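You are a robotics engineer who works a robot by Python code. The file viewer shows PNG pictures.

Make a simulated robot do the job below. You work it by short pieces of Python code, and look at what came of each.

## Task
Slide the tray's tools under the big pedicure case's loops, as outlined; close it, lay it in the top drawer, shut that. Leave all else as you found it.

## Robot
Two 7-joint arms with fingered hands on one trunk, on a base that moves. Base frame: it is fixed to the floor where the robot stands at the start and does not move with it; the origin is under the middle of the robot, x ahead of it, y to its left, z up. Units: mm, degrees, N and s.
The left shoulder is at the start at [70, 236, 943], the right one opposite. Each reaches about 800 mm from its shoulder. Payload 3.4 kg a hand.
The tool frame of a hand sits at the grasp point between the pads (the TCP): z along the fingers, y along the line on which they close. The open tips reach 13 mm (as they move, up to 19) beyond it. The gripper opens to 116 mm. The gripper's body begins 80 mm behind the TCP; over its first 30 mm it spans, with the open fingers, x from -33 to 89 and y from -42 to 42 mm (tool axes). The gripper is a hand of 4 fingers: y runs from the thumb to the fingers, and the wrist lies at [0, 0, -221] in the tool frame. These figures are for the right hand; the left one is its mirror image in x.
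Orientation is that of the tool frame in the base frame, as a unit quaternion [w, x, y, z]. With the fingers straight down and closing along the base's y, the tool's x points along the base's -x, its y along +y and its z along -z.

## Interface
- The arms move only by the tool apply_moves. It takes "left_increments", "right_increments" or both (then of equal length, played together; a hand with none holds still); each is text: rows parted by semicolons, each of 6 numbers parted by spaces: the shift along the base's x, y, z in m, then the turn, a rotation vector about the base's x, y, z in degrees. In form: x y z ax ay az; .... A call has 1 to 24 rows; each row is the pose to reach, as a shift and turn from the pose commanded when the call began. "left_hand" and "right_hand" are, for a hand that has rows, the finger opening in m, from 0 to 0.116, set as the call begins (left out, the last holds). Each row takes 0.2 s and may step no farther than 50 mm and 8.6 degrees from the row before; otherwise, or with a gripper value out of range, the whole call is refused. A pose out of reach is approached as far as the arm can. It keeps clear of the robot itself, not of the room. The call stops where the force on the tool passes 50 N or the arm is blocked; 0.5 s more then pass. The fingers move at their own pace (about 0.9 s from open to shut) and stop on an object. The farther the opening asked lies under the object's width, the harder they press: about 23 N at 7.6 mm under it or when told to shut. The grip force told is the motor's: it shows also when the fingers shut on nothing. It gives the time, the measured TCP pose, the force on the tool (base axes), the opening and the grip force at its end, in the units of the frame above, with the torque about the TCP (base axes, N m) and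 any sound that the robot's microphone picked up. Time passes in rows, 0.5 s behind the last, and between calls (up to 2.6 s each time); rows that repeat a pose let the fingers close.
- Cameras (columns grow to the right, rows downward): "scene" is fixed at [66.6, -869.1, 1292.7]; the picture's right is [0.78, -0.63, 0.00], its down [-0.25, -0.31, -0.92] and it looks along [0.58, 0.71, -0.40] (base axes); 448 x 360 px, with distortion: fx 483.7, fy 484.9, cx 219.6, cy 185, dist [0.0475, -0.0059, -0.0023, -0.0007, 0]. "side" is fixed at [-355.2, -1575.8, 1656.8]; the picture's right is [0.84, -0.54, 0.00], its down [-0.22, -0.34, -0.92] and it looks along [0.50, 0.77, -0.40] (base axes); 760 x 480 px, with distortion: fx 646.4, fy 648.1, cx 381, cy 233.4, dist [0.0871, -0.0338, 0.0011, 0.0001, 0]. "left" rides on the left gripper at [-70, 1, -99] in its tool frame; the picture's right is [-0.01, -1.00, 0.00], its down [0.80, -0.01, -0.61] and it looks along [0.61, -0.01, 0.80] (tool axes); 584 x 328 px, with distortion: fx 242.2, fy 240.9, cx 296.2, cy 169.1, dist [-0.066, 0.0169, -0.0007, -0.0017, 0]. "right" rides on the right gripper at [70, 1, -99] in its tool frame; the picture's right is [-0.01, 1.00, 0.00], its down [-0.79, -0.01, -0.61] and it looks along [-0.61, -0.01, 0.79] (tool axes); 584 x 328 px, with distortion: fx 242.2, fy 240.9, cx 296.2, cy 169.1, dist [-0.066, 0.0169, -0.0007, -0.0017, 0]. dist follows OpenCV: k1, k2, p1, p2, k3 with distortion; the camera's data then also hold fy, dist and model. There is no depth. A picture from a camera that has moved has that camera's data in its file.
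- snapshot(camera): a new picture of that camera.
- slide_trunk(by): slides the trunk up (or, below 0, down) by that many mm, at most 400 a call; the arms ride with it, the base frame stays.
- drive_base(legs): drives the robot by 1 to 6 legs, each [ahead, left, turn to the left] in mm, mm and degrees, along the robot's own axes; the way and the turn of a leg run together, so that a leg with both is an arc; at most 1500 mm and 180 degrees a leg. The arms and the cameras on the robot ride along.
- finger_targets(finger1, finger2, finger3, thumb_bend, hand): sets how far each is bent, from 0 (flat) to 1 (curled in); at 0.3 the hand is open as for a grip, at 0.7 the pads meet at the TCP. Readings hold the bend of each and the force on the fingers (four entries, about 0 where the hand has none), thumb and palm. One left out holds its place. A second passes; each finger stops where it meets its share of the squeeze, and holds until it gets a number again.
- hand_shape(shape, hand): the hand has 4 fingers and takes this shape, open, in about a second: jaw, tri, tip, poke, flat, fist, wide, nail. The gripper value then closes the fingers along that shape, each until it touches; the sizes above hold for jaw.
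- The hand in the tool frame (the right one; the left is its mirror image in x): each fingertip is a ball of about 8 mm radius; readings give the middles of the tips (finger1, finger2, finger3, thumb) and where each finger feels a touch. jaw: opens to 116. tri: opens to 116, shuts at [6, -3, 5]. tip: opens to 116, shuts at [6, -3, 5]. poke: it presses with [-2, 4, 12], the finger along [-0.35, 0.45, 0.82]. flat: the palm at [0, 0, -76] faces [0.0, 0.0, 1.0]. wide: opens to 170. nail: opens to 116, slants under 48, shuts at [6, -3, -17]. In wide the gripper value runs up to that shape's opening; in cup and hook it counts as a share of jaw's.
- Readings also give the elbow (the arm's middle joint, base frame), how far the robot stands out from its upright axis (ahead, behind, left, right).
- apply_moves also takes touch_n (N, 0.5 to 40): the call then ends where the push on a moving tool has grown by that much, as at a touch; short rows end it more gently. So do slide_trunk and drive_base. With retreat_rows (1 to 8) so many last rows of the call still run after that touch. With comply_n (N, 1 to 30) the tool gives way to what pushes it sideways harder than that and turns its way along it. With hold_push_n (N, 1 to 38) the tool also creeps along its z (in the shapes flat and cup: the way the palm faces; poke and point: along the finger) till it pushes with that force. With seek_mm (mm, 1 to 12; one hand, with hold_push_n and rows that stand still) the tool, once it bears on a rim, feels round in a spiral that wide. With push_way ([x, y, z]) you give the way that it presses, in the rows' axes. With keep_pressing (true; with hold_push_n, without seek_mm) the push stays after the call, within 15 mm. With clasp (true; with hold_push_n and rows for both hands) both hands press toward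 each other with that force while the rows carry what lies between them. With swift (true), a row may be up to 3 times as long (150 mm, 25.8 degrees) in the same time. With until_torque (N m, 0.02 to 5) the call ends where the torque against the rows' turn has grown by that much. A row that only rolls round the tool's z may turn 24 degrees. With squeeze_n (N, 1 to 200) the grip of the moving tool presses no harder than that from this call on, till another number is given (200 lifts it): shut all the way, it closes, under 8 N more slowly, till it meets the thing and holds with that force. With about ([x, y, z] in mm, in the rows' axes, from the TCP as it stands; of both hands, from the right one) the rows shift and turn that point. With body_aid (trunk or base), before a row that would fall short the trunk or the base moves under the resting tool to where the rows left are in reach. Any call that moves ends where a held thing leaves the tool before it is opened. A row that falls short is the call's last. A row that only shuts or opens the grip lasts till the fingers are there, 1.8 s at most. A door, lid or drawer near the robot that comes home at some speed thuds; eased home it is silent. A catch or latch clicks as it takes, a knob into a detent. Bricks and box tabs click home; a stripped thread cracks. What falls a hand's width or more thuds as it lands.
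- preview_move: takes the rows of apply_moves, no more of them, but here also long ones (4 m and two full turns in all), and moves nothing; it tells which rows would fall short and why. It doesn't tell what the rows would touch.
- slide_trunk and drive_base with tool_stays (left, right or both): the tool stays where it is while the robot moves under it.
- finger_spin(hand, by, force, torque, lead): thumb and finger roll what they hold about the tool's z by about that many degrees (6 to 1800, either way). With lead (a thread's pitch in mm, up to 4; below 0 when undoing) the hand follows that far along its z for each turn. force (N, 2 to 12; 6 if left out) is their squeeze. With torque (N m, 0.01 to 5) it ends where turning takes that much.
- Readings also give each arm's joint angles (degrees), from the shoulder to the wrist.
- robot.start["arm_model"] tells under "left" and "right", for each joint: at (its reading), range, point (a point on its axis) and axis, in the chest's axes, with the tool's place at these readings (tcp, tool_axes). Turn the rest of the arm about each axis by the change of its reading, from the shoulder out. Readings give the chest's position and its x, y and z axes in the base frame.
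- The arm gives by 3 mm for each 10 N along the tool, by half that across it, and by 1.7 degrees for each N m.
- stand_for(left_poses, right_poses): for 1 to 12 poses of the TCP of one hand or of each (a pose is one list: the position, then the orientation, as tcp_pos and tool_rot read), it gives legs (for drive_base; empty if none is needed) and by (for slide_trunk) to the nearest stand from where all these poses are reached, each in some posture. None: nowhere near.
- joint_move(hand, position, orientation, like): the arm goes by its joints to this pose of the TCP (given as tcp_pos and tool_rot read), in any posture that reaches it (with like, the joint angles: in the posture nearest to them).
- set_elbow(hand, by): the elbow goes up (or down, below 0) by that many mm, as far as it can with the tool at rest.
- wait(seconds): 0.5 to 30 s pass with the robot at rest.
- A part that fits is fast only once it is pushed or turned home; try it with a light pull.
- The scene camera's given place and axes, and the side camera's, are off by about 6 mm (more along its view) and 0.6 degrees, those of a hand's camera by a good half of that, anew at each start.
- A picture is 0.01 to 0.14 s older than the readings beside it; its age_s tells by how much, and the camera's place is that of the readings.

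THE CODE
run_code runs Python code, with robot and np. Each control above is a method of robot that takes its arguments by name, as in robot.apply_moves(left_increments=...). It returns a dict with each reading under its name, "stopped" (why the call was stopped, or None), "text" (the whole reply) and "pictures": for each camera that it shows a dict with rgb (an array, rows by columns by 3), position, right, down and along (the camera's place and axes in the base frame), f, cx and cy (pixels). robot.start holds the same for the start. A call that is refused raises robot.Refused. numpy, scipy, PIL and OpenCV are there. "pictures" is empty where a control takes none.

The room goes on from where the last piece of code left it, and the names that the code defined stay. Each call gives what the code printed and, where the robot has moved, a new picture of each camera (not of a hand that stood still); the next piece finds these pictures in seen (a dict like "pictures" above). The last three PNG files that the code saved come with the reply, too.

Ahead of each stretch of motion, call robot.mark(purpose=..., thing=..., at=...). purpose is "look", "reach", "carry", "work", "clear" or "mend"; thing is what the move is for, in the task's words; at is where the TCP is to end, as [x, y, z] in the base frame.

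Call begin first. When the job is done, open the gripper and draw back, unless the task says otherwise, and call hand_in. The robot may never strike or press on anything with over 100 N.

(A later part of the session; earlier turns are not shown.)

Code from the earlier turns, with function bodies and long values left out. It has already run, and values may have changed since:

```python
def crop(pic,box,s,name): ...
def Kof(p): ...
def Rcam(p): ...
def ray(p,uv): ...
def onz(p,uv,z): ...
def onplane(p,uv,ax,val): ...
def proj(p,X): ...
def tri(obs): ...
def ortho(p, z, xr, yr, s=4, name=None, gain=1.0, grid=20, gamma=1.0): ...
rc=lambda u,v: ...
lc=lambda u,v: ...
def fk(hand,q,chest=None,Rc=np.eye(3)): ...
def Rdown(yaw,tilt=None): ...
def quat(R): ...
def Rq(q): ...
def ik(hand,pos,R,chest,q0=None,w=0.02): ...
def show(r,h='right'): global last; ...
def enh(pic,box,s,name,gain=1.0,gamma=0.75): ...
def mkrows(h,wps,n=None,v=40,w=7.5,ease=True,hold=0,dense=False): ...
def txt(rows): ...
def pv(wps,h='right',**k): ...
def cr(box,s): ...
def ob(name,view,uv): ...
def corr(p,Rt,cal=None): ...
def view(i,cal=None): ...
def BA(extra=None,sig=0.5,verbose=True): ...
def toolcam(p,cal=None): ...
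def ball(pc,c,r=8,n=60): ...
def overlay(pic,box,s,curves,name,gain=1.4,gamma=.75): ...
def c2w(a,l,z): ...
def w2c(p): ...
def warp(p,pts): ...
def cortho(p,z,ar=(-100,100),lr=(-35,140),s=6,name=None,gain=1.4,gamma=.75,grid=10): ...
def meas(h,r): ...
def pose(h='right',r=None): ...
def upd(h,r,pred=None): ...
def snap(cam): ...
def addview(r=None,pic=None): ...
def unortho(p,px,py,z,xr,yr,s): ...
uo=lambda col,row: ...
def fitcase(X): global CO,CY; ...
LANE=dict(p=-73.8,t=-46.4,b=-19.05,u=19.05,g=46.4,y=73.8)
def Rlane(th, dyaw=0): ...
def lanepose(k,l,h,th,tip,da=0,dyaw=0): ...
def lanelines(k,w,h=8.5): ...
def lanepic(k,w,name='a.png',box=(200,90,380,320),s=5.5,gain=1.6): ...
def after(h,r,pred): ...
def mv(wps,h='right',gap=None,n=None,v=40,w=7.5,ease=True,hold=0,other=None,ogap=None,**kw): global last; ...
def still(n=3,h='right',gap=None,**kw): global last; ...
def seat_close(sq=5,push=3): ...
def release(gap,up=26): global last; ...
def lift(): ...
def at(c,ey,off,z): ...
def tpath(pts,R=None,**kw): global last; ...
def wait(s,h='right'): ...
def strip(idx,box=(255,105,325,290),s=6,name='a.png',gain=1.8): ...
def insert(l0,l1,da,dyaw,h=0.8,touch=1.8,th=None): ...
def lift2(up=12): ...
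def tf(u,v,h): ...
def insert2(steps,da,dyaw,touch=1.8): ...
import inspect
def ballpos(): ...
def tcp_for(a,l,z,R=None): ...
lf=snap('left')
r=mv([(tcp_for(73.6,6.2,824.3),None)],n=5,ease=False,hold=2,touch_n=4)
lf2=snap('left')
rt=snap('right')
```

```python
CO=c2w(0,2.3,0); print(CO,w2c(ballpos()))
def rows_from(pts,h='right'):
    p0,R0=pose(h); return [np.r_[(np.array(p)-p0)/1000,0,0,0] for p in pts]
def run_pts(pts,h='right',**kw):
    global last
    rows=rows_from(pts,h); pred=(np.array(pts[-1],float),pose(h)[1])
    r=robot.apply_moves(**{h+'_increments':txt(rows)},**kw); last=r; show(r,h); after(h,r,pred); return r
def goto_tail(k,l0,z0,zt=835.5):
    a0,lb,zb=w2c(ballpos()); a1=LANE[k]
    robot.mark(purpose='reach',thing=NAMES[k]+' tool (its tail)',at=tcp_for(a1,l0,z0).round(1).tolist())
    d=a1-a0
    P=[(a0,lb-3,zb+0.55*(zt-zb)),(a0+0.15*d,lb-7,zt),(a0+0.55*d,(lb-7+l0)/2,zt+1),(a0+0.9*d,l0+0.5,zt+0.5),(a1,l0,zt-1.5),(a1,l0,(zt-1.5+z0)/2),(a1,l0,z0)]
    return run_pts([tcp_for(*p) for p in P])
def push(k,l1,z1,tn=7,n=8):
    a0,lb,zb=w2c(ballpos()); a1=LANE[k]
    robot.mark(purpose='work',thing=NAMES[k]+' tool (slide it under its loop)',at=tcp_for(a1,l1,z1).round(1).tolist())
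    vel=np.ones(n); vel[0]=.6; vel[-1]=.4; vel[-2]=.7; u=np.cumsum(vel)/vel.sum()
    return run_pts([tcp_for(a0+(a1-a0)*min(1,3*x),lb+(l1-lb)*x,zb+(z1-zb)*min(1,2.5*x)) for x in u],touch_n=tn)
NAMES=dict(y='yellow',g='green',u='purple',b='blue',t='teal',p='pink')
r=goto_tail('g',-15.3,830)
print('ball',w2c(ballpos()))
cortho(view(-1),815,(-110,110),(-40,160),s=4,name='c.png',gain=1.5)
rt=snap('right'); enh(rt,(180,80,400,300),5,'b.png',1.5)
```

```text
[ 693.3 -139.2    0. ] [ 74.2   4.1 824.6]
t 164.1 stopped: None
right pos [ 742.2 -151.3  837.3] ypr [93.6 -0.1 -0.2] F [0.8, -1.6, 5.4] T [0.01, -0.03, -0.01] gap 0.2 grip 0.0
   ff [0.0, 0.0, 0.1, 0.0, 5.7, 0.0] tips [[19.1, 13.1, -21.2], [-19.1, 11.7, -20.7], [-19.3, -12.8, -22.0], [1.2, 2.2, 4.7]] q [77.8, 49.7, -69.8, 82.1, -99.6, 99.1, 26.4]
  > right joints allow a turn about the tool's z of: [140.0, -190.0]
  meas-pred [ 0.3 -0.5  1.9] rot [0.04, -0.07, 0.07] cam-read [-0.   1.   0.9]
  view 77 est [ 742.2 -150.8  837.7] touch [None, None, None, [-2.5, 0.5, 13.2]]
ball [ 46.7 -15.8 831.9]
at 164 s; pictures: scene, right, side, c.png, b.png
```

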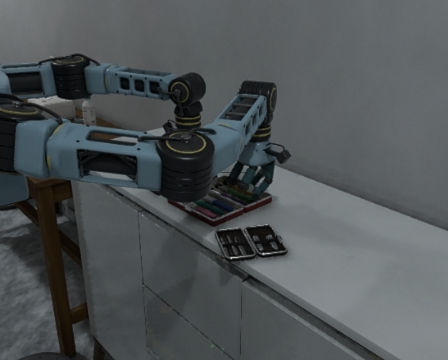

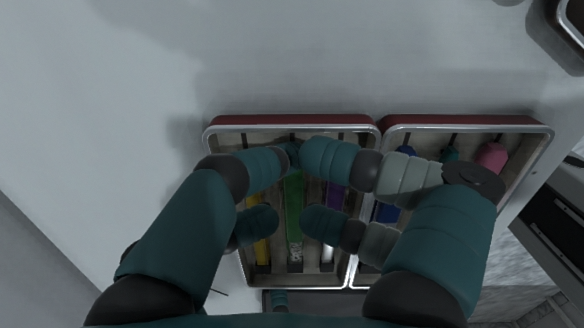

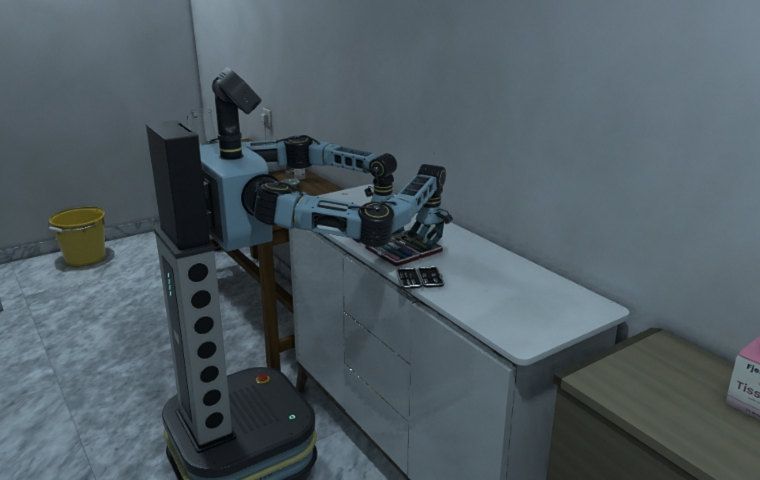

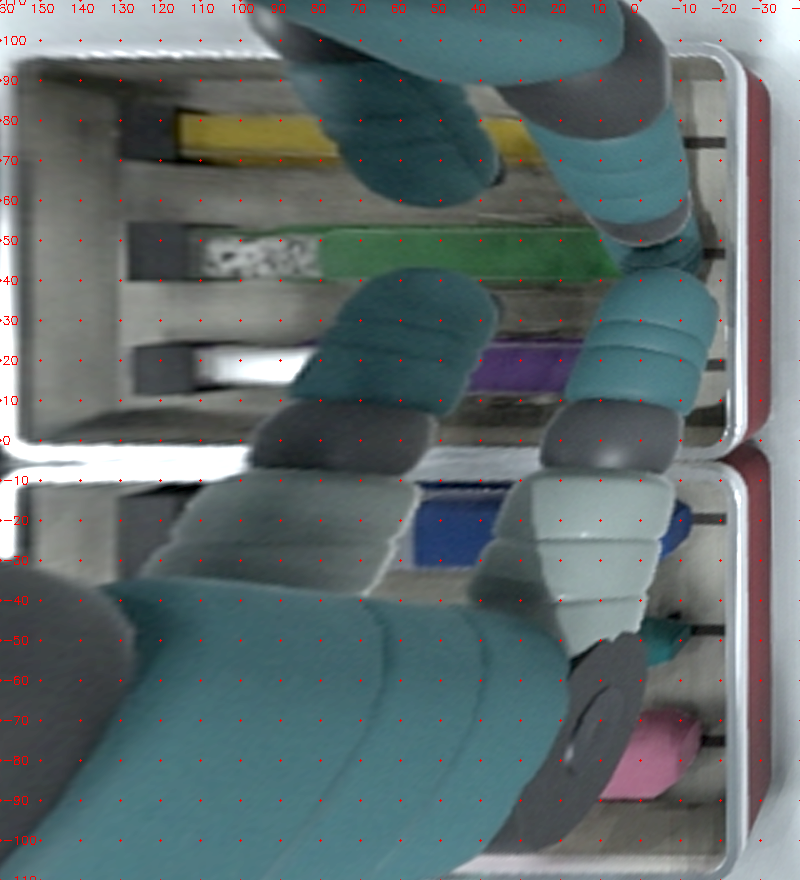

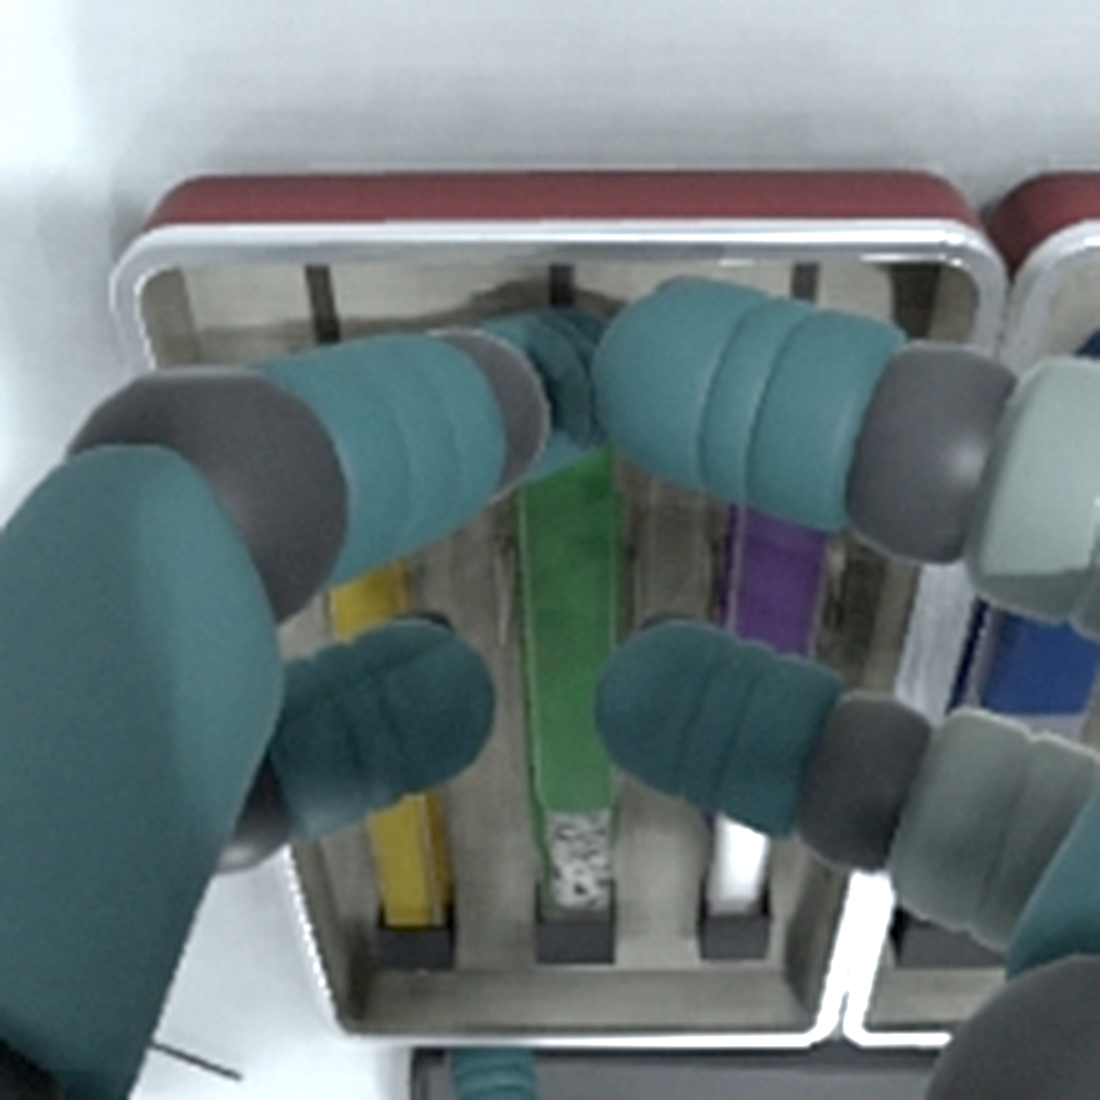

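```python
a0,lb,zb=w2c(ballpos())
r=push('g',lb+21.2,zb+0.3,tn=8)
print('ball',w2c(ballpos()),'leftF',r['left_force'],r['left_finger forces'])
lf2=snap('left'); enh(lf2,(100,90,484,300),3.4,'a.png',1.5)
cortho(view(-1),815,(-110,110),(-40,160),s=4,name='c.png',gain=1.5)
rt=snap('right'); enh(rt,(180,80,400,300),5,'b.png',1.5)
```

```text
t 166.4 stopped: None
right pos [ 739.7 -130.2  837. ] ypr [93.6  0.  -0.2] F [0.9, -1.3, 2.8] T [0.0, -0.01, -0.02] gap 0.2 grip 0.1
   ff [0.0, 0.1, 0.0, 0.0, 2.7, 0.0] tips [[19.1, 13.1, -21.2], [-19.1, 11.7, -20.7], [-19.3, -12.8, -22.0], [1.0, -0.9, 6.0]] q [77.9, 47.9, -69.9, 83.6, -99.7, 99.6, 29.6]
  > right joints allow a turn about the tool's z of: [140.0, -200.0]
  meas-pred [-0.6 -0.6 -0.7] rot [-0.08, 0.08, -0.0] cam-read [ 0.6 -0.1  0.6]
  view 78 est [ 740.3 -130.   837.6] touch [None, None, None, [-2.8, -2.0, 14.4]]
ball [ 46.    5.1 831.8] leftF [0.3, 0.5, -0.4] [0.1, 0.2, 0.4, 0.0, 0.0, 0.0]
at 166 s; pictures: scene, right, side, a.png, c.png, b.png
```

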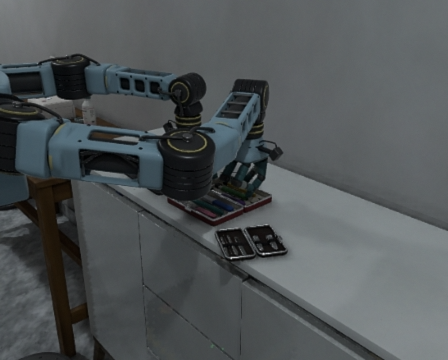

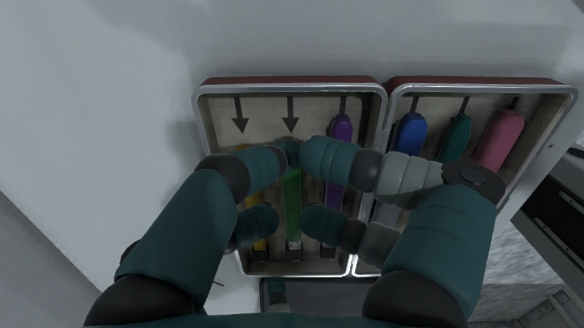

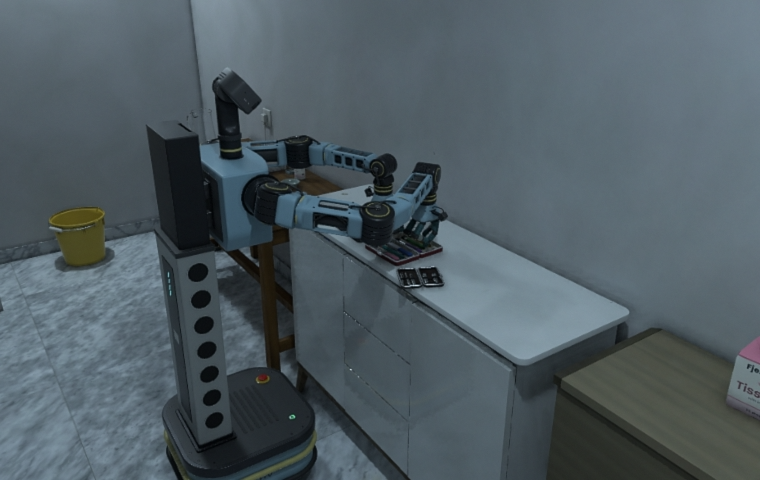

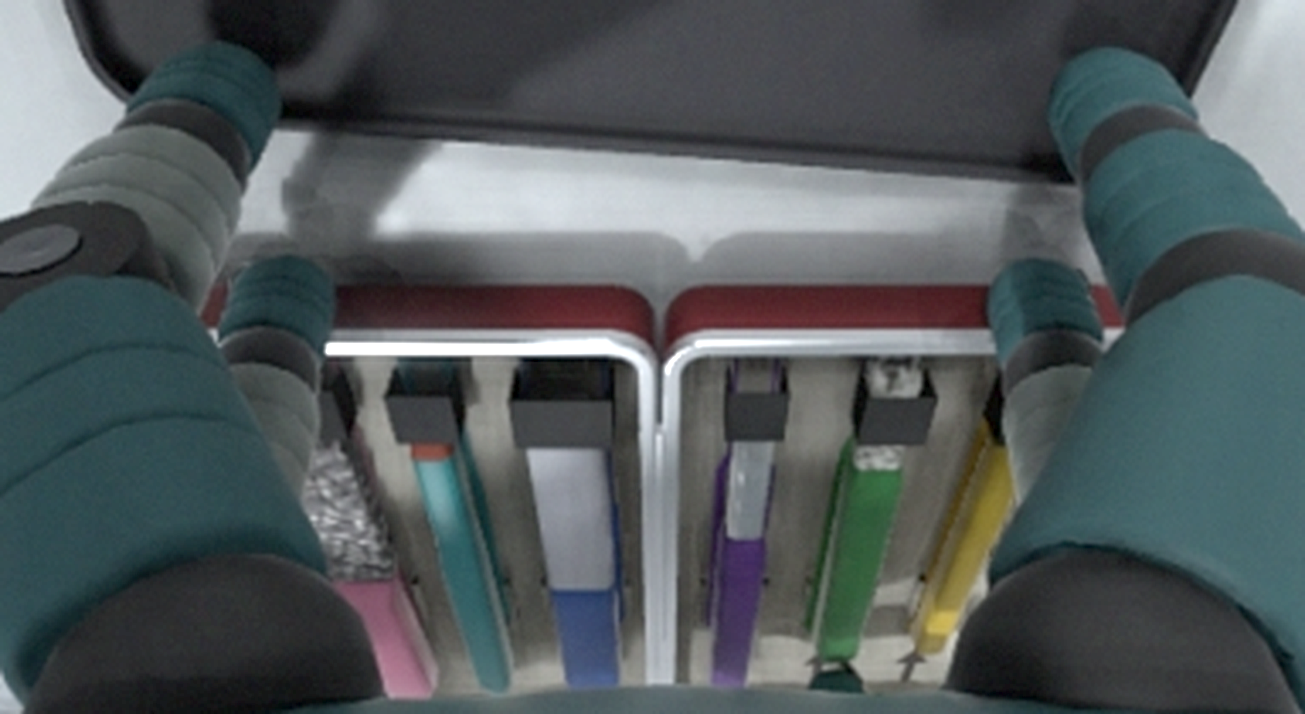

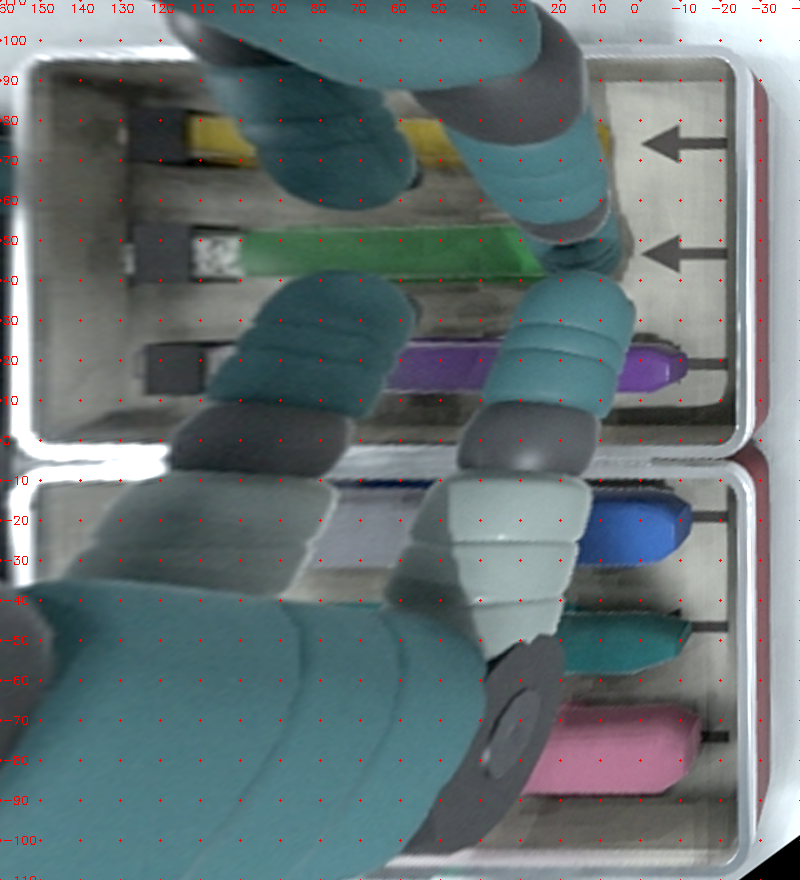

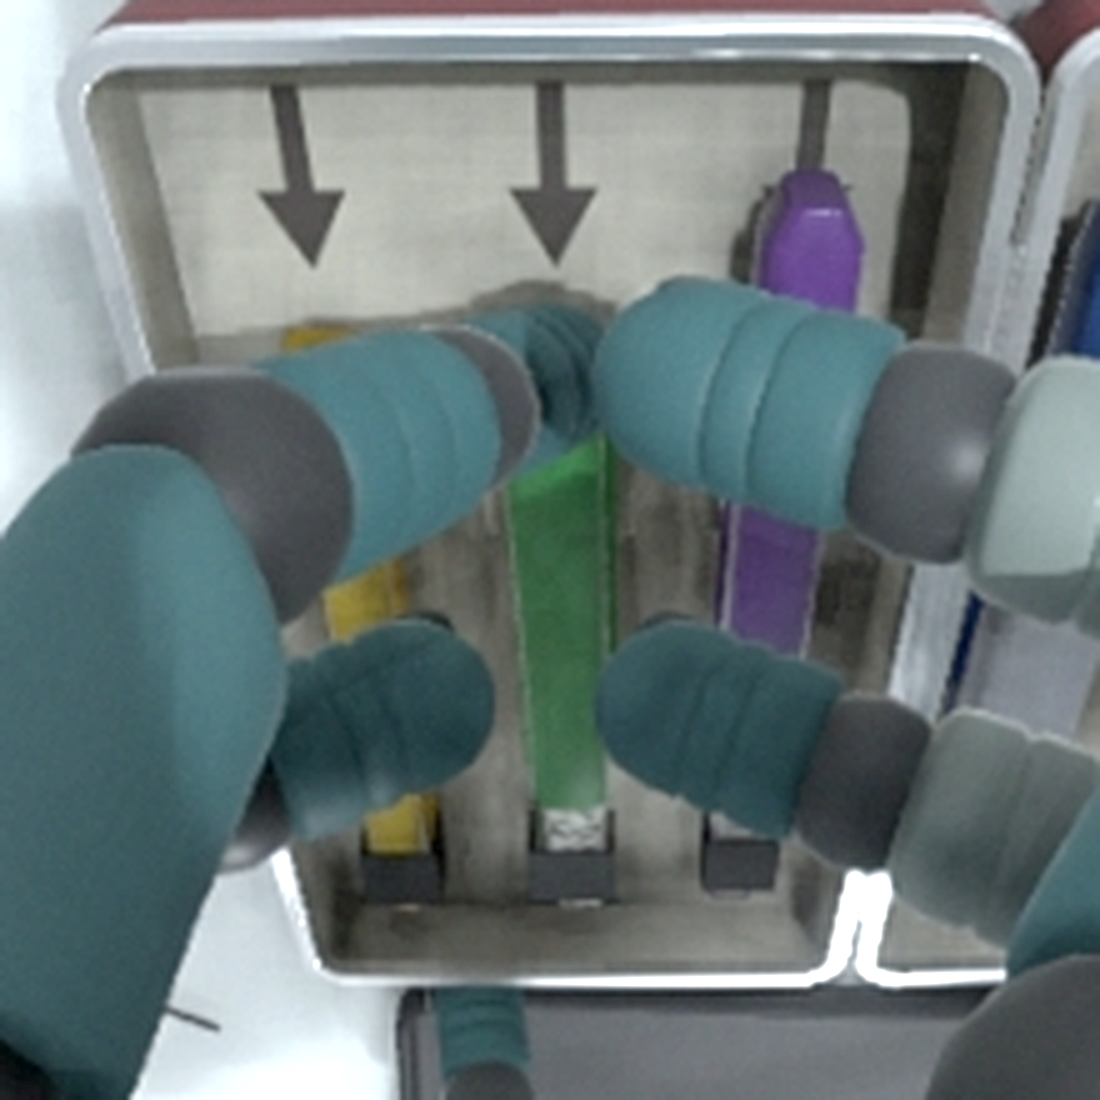

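```python
f=lambda x,y,z:w2c(onz(lf2,(100+x/3.4-0.5,90+y/3.4-0.5),z))
print(f(866,527,823),f(878,470,823))
print('tails g,y',f(835,659,822),f(932,654,821))
print('arrow tips',f(820,657,815),f(912,654,815))
enh(lf2,(300,180,420,300),9,'a.png',1.6)
```

```text
[ 43.   74.4 823. ] [ 42.3  93.9 823. ]
tails g,y [ 44.8  13.4 822. ] [ 71.4  13.3 821. ]
arrow tips [ 43.4   0.9 815. ] [ 69.6   1.8 815. ]
at 166 s; pictures: a.png
```

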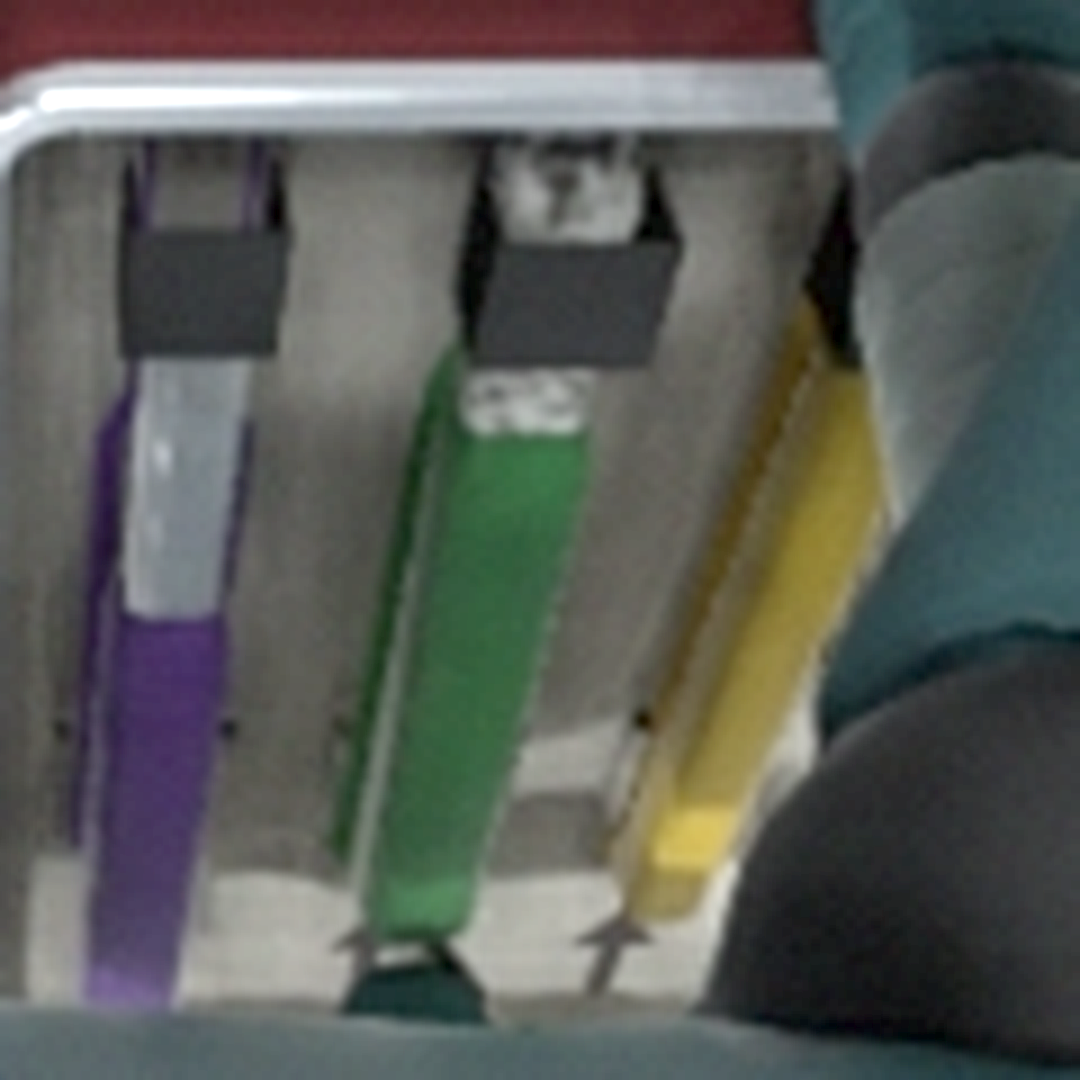

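```python
def goto_tail(k,l0,z0,zt=837,nudge=0,dz=0):
    a0,lb,zb=w2c(ballpos()); a1=LANE[k]
    robot.mark(purpose='reach',thing=NAMES[k]+' tool (its tail)',at=tcp_for(a1,l0,z0).round(1).tolist())
    d=a1-a0; P=[]
    if nudge: P+=[(a0,lb+nudge,zb),(a0,lb+nudge,zb+0.5)]
    P+=[(a0,lb+nudge-0.5,zb+max(3.5,0.7*(zt-zb))),(a0+0.15*d,lb-5,zt+0.5),(a0+0.55*d,(lb-5+l0)/2,zt+1.5),(a0+0.9*d,l0+0.5,zt+0.5),(a1,l0,zt-2),(a1,l0,(zt-2+z0)/2+dz),(a1,l0,z0+dz)]
    return run_pts([tcp_for(*p) for p in P])
r=goto_tail('u',-14.8,830.3,nudge=1.6,dz=0.8)
print('ball',w2c(ballpos()))
cortho(view(-1),815,(-110,110),(-40,160),s=4,name='c.png',gain=1.5)
lf2=snap('left'); enh(lf2,(150,170,420,300),5,'a.png',1.6)
```

```text
t 168.6 stopped: None
right pos [ 714.3 -151.8  835.5] ypr [93.6  0.  -0.2] F [0.0, -0.5, -1.1] T [0.0, -0.03, -0.02] gap 0.2 grip 0.0
   ff [0.1, 0.1, 0.0, 0.0, 0.5, 0.0] tips [[19.1, 13.1, -21.2], [-19.1, 11.7, -20.7], [-19.3, -12.8, -22.0], [0.8, 0.7, 6.1]] q [76.0, 54.9, -68.9, 90.9, -98.2, 99.3, 30.0]
  > right joints allow a turn about the tool's z of: [140.0, -200.0]
  meas-pred [-0.3 -0.4 -1. ] rot [-0.03, 0.03, -0.0] cam-read [-0.1 -0.3  0.8]
  view 79 est [ 714.4 -151.8  836.3] touch [None, None, None, [-5.3, -0.7, 11.8]]
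ball [ 18.9 -15.  830.5]
at 169 s; pictures: scene, right, side, c.png, a.png
```

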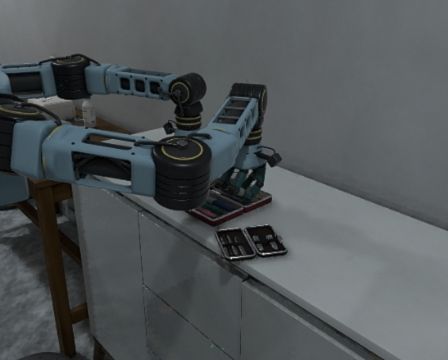

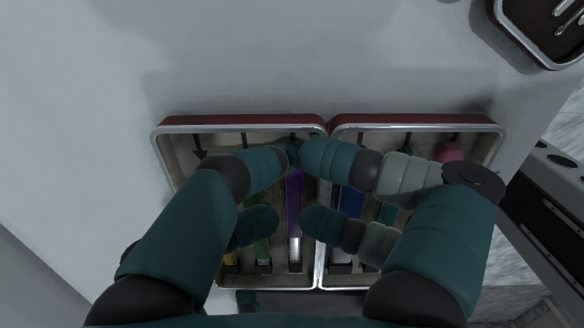

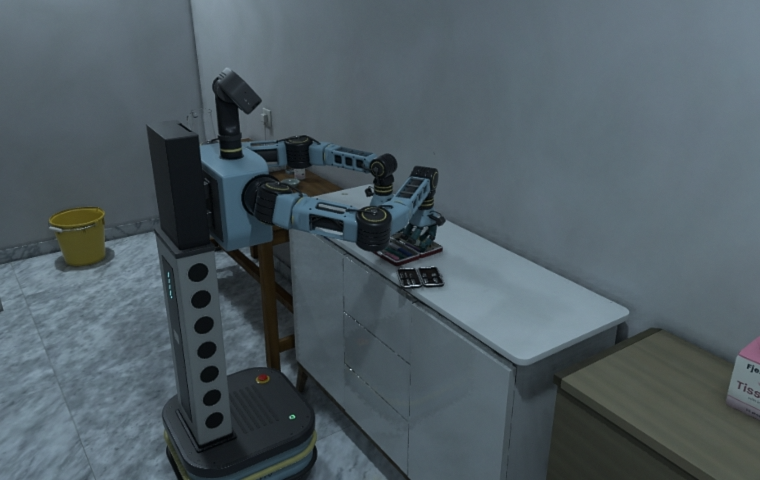

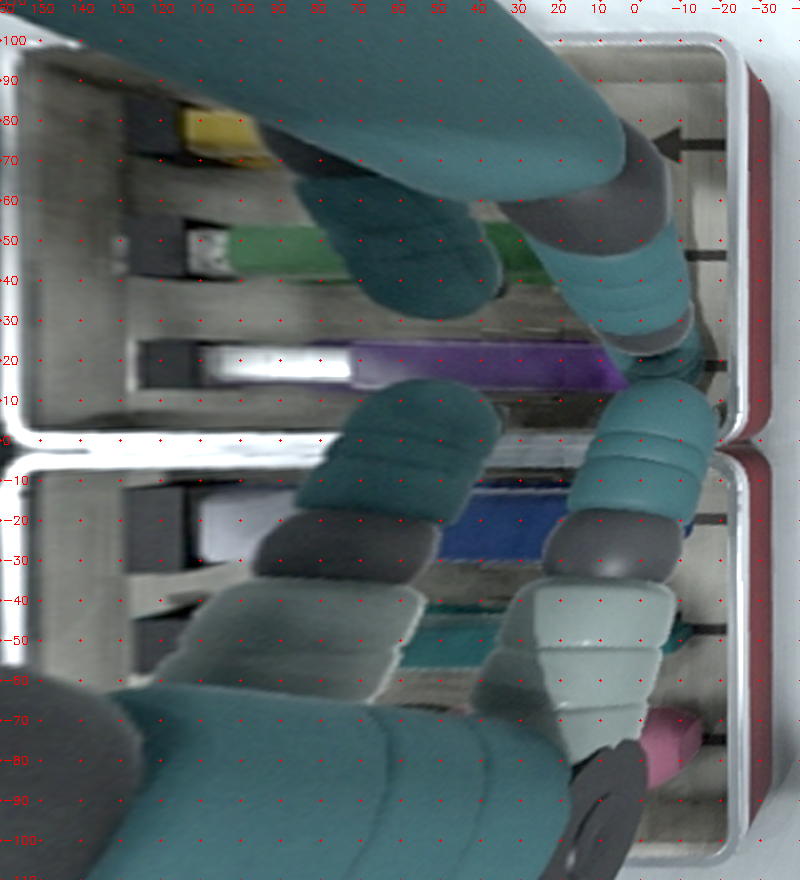

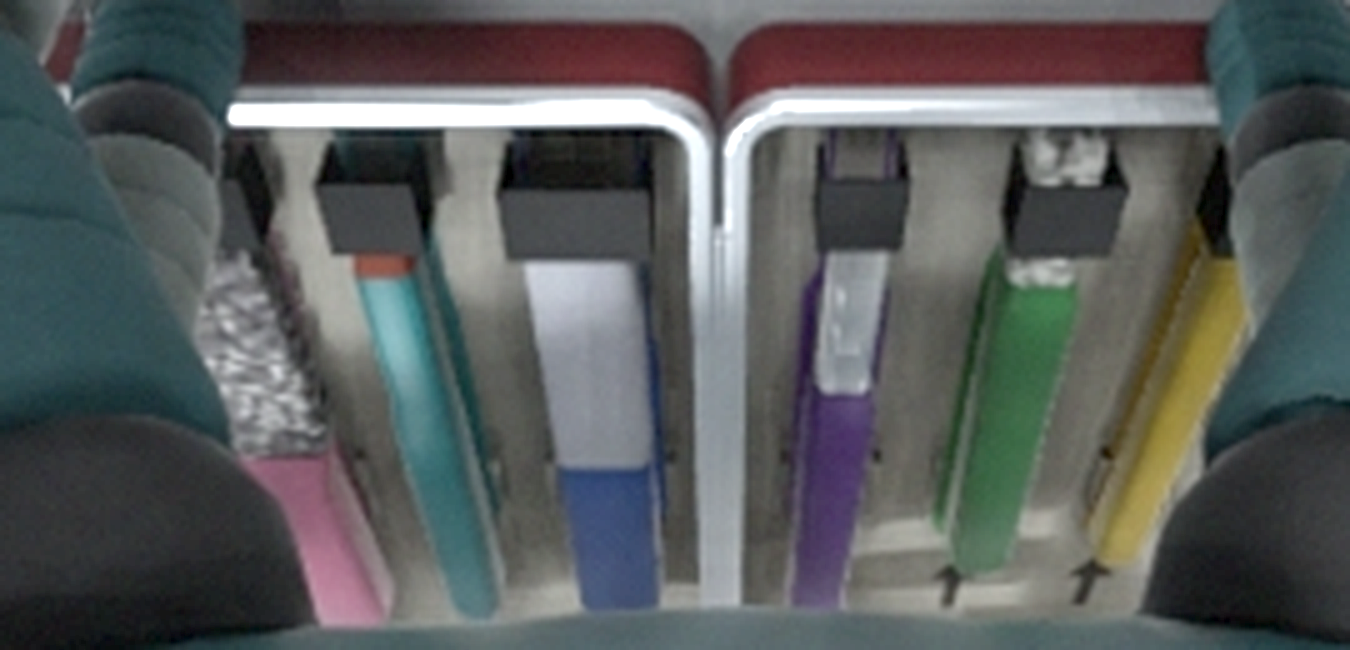

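```python
a0,lb,zb=w2c(ballpos())
r=push('u',lb+20.6,zb-1.0,tn=8)
print('ball',w2c(ballpos()),'leftF',r['left_force'],r['left_finger forces'])
lf3=snap('left'); enh(lf3,(150,170,420,300),5,'a.png',1.6)
cortho(view(-1),815,(-110,110),(-40,160),s=4,name='c.png',gain=1.5)
```

```text
t 170.7 stopped: None
right pos [ 710.9 -131.   835.9] ypr [93.6  0.1 -0.2] F [1.2, -1.6, 1.6] T [-0.05, -0.03, -0.01] gap 0.2 grip 0.0
   ff [0.0, 0.0, 0.0, 0.0, 2.8, 0.0] tips [[19.1, 13.1, -21.2], [-19.1, 11.7, -20.7], [-19.3, -12.8, -22.0], [0.7, -0.8, 6.0]] q [78.2, 53.4, -71.8, 92.3, -97.0, 98.6, 33.4]
  > right joints allow a turn about the tool's z of: [140.0, -200.0]
  meas-pred [-1.   0.8  0.7] rot [-0.09, -0.07, -0.0] cam-read [2.8 1.3 0.1]
  view 80 est [ 712.7 -130.7  835.7] touch [None, None, None, [-4.5, -0.3, 12.1]]
ball [ 18.5   6.1 829.9] leftF [-0.4, 0.5, 0.1] [0.0, 0.2, 0.3, 0.1, 0.0, 0.0]
at 171 s; pictures: scene, right, side, a.png, c.png
```

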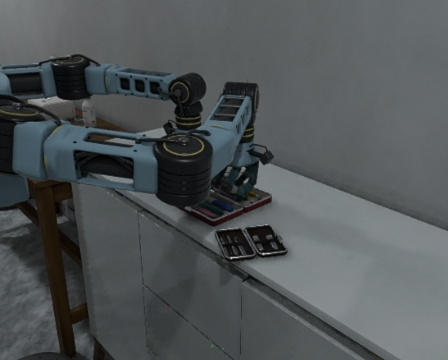

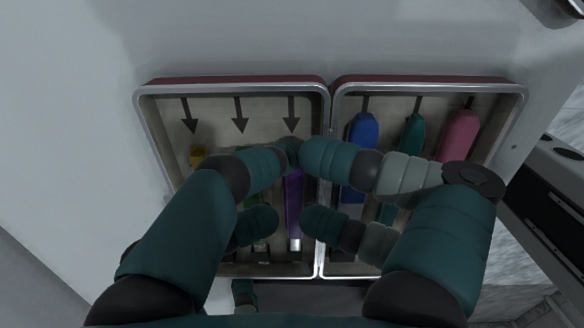

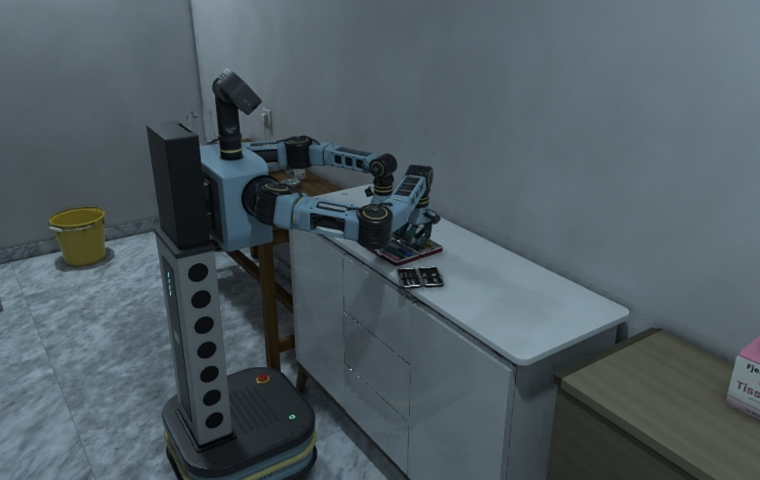

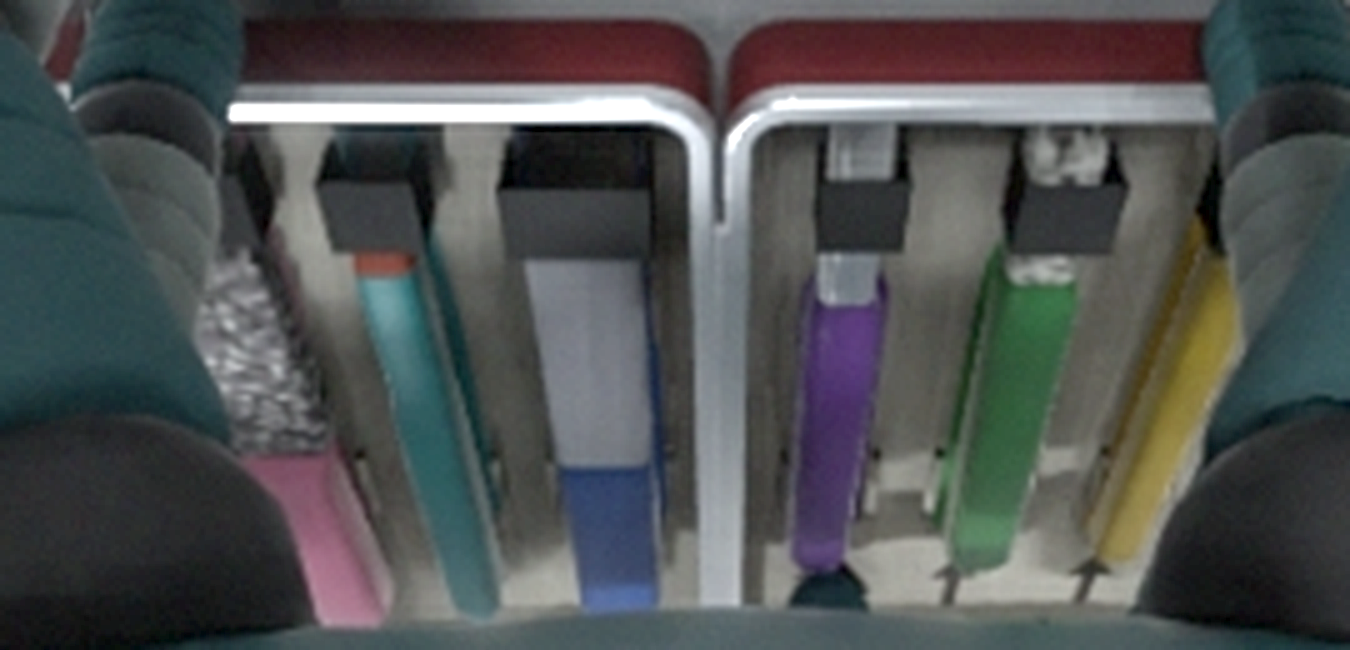

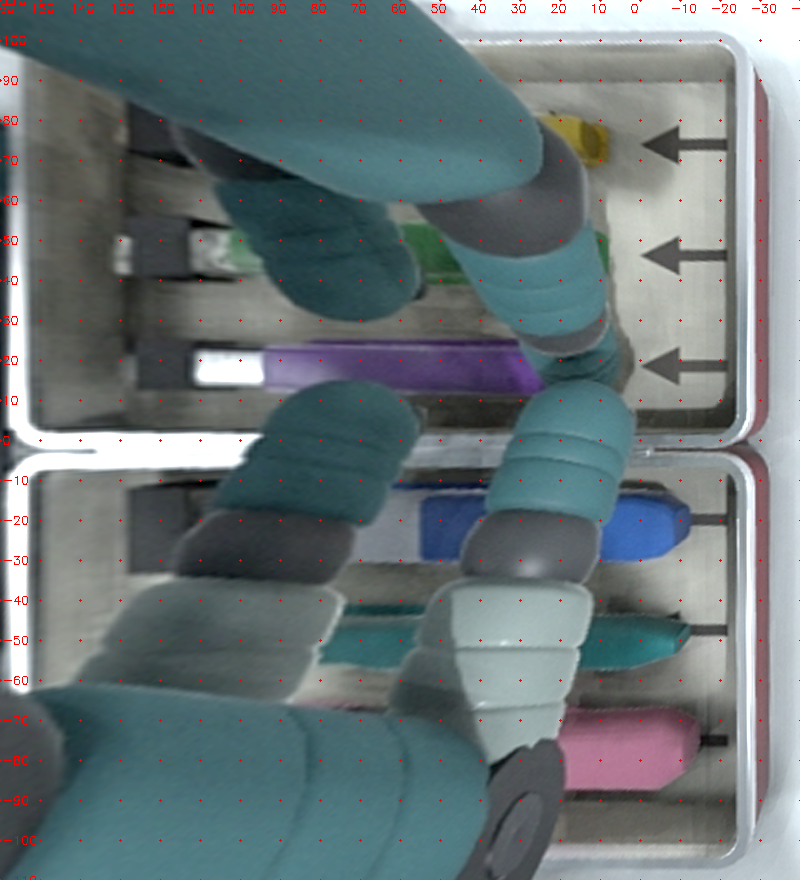

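```python
LANE['b']=-19.4; LANE['t']=-46.9; LANE['p']=-74.4
r=goto_tail('b',-15.4,830.6,zt=840,dz=0.4)
print('ball',w2c(ballpos()))
cortho(view(-1),815,(-110,110),(-40,160),s=4,name='c.png',gain=1.5)
```

```text
t 172.6 stopped: None
right pos [ 676.6 -154.8  836.2] ypr [93.6  0.  -0.2] F [-0.3, -0.2, 0.0] T [-0.01, 0.02, -0.02] gap 0.2 grip 0.1
   ff [0.0, 0.0, 0.0, 0.1, 0.2, 0.0] tips [[19.1, 13.1, -21.2], [-19.1, 11.7, -20.7], [-19.3, -12.8, -22.0], [0.7, -0.8, 6.0]] q [76.3, 62.6, -70.4, 101.9, -95.0, 98.2, 34.0]
  > right joints allow a turn about the tool's z of: [140.0, -200.0]
  meas-pred [ 0.7 -0.4 -1.3] rot [0.04, 0.06, 0.0] cam-read [ 0.7 -0.3 -1.3]
  view 81 est [ 676.7 -154.8  836. ] touch None
ball [-19.  -15.7 830.2]
at 173 s; pictures: scene, right, side, c.png
```

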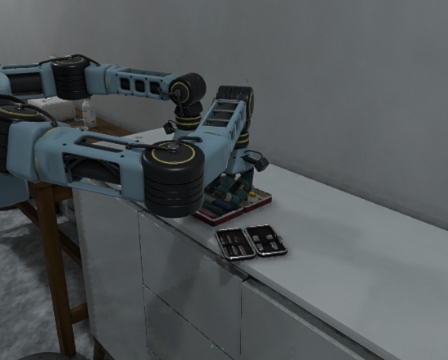

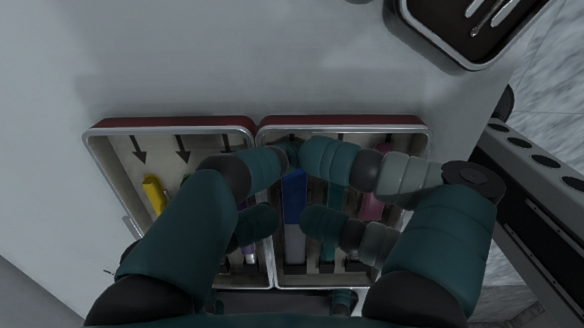

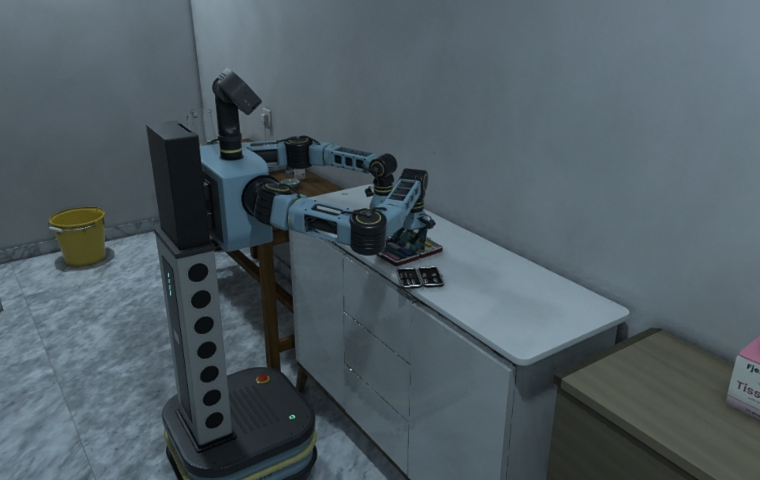

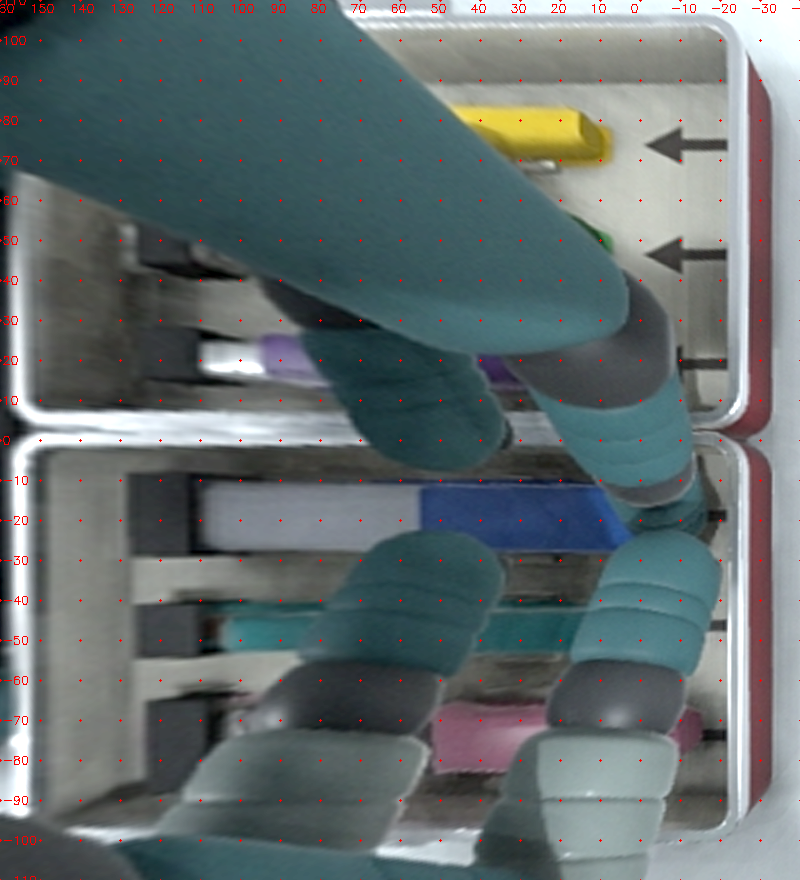

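```python
a0,lb,zb=w2c(ballpos())
r=push('b',lb+21.5,zb-1.0,tn=8)
print('ball',w2c(ballpos()),'leftF',r['left_force'],r['left_finger forces'])
lf3=snap('left'); enh(lf3,(150,170,420,300),5,'a.png',1.6)
cortho(view(-1),815,(-110,110),(-40,160),s=4,name='c.png',gain=1.5)
```

```text
t 174.7 stopped: None
right pos [ 673.2 -133.4  835.4] ypr [93.6  0.  -0.2] F [0.1, -1.4, 1.7] T [-0.01, -0.01, -0.05] gap 0.2 grip 0.0
   ff [0.0, 0.0, 0.0, 0.1, 2.5, 0.0] tips [[19.1, 13.1, -21.2], [-19.1, 11.7, -20.7], [-19.3, -12.8, -22.0], [0.7, -0.8, 6.0]] q [76.2, 60.2, -70.6, 103.1, -95.3, 98.5, 37.6]
  > right joints allow a turn about the tool's z of: [130.0, -210.0]
  meas-pred [-1.  -0.   0.5] rot [0.02, 0.02, 0.0] cam-read [1.4 0.1 0.3]
  view 82 est [ 674.3 -133.3  835.3] touch [None, None, None, [-5.6, -0.6, 11.7]]
ball [-20.    5.8 829.5] leftF [0.3, 1.5, 0.7] [0.0, 0.9, 0.4, 0.1, 0.1, 0.0]
at 175 s; pictures: scene, right, side, a.png, c.png
```

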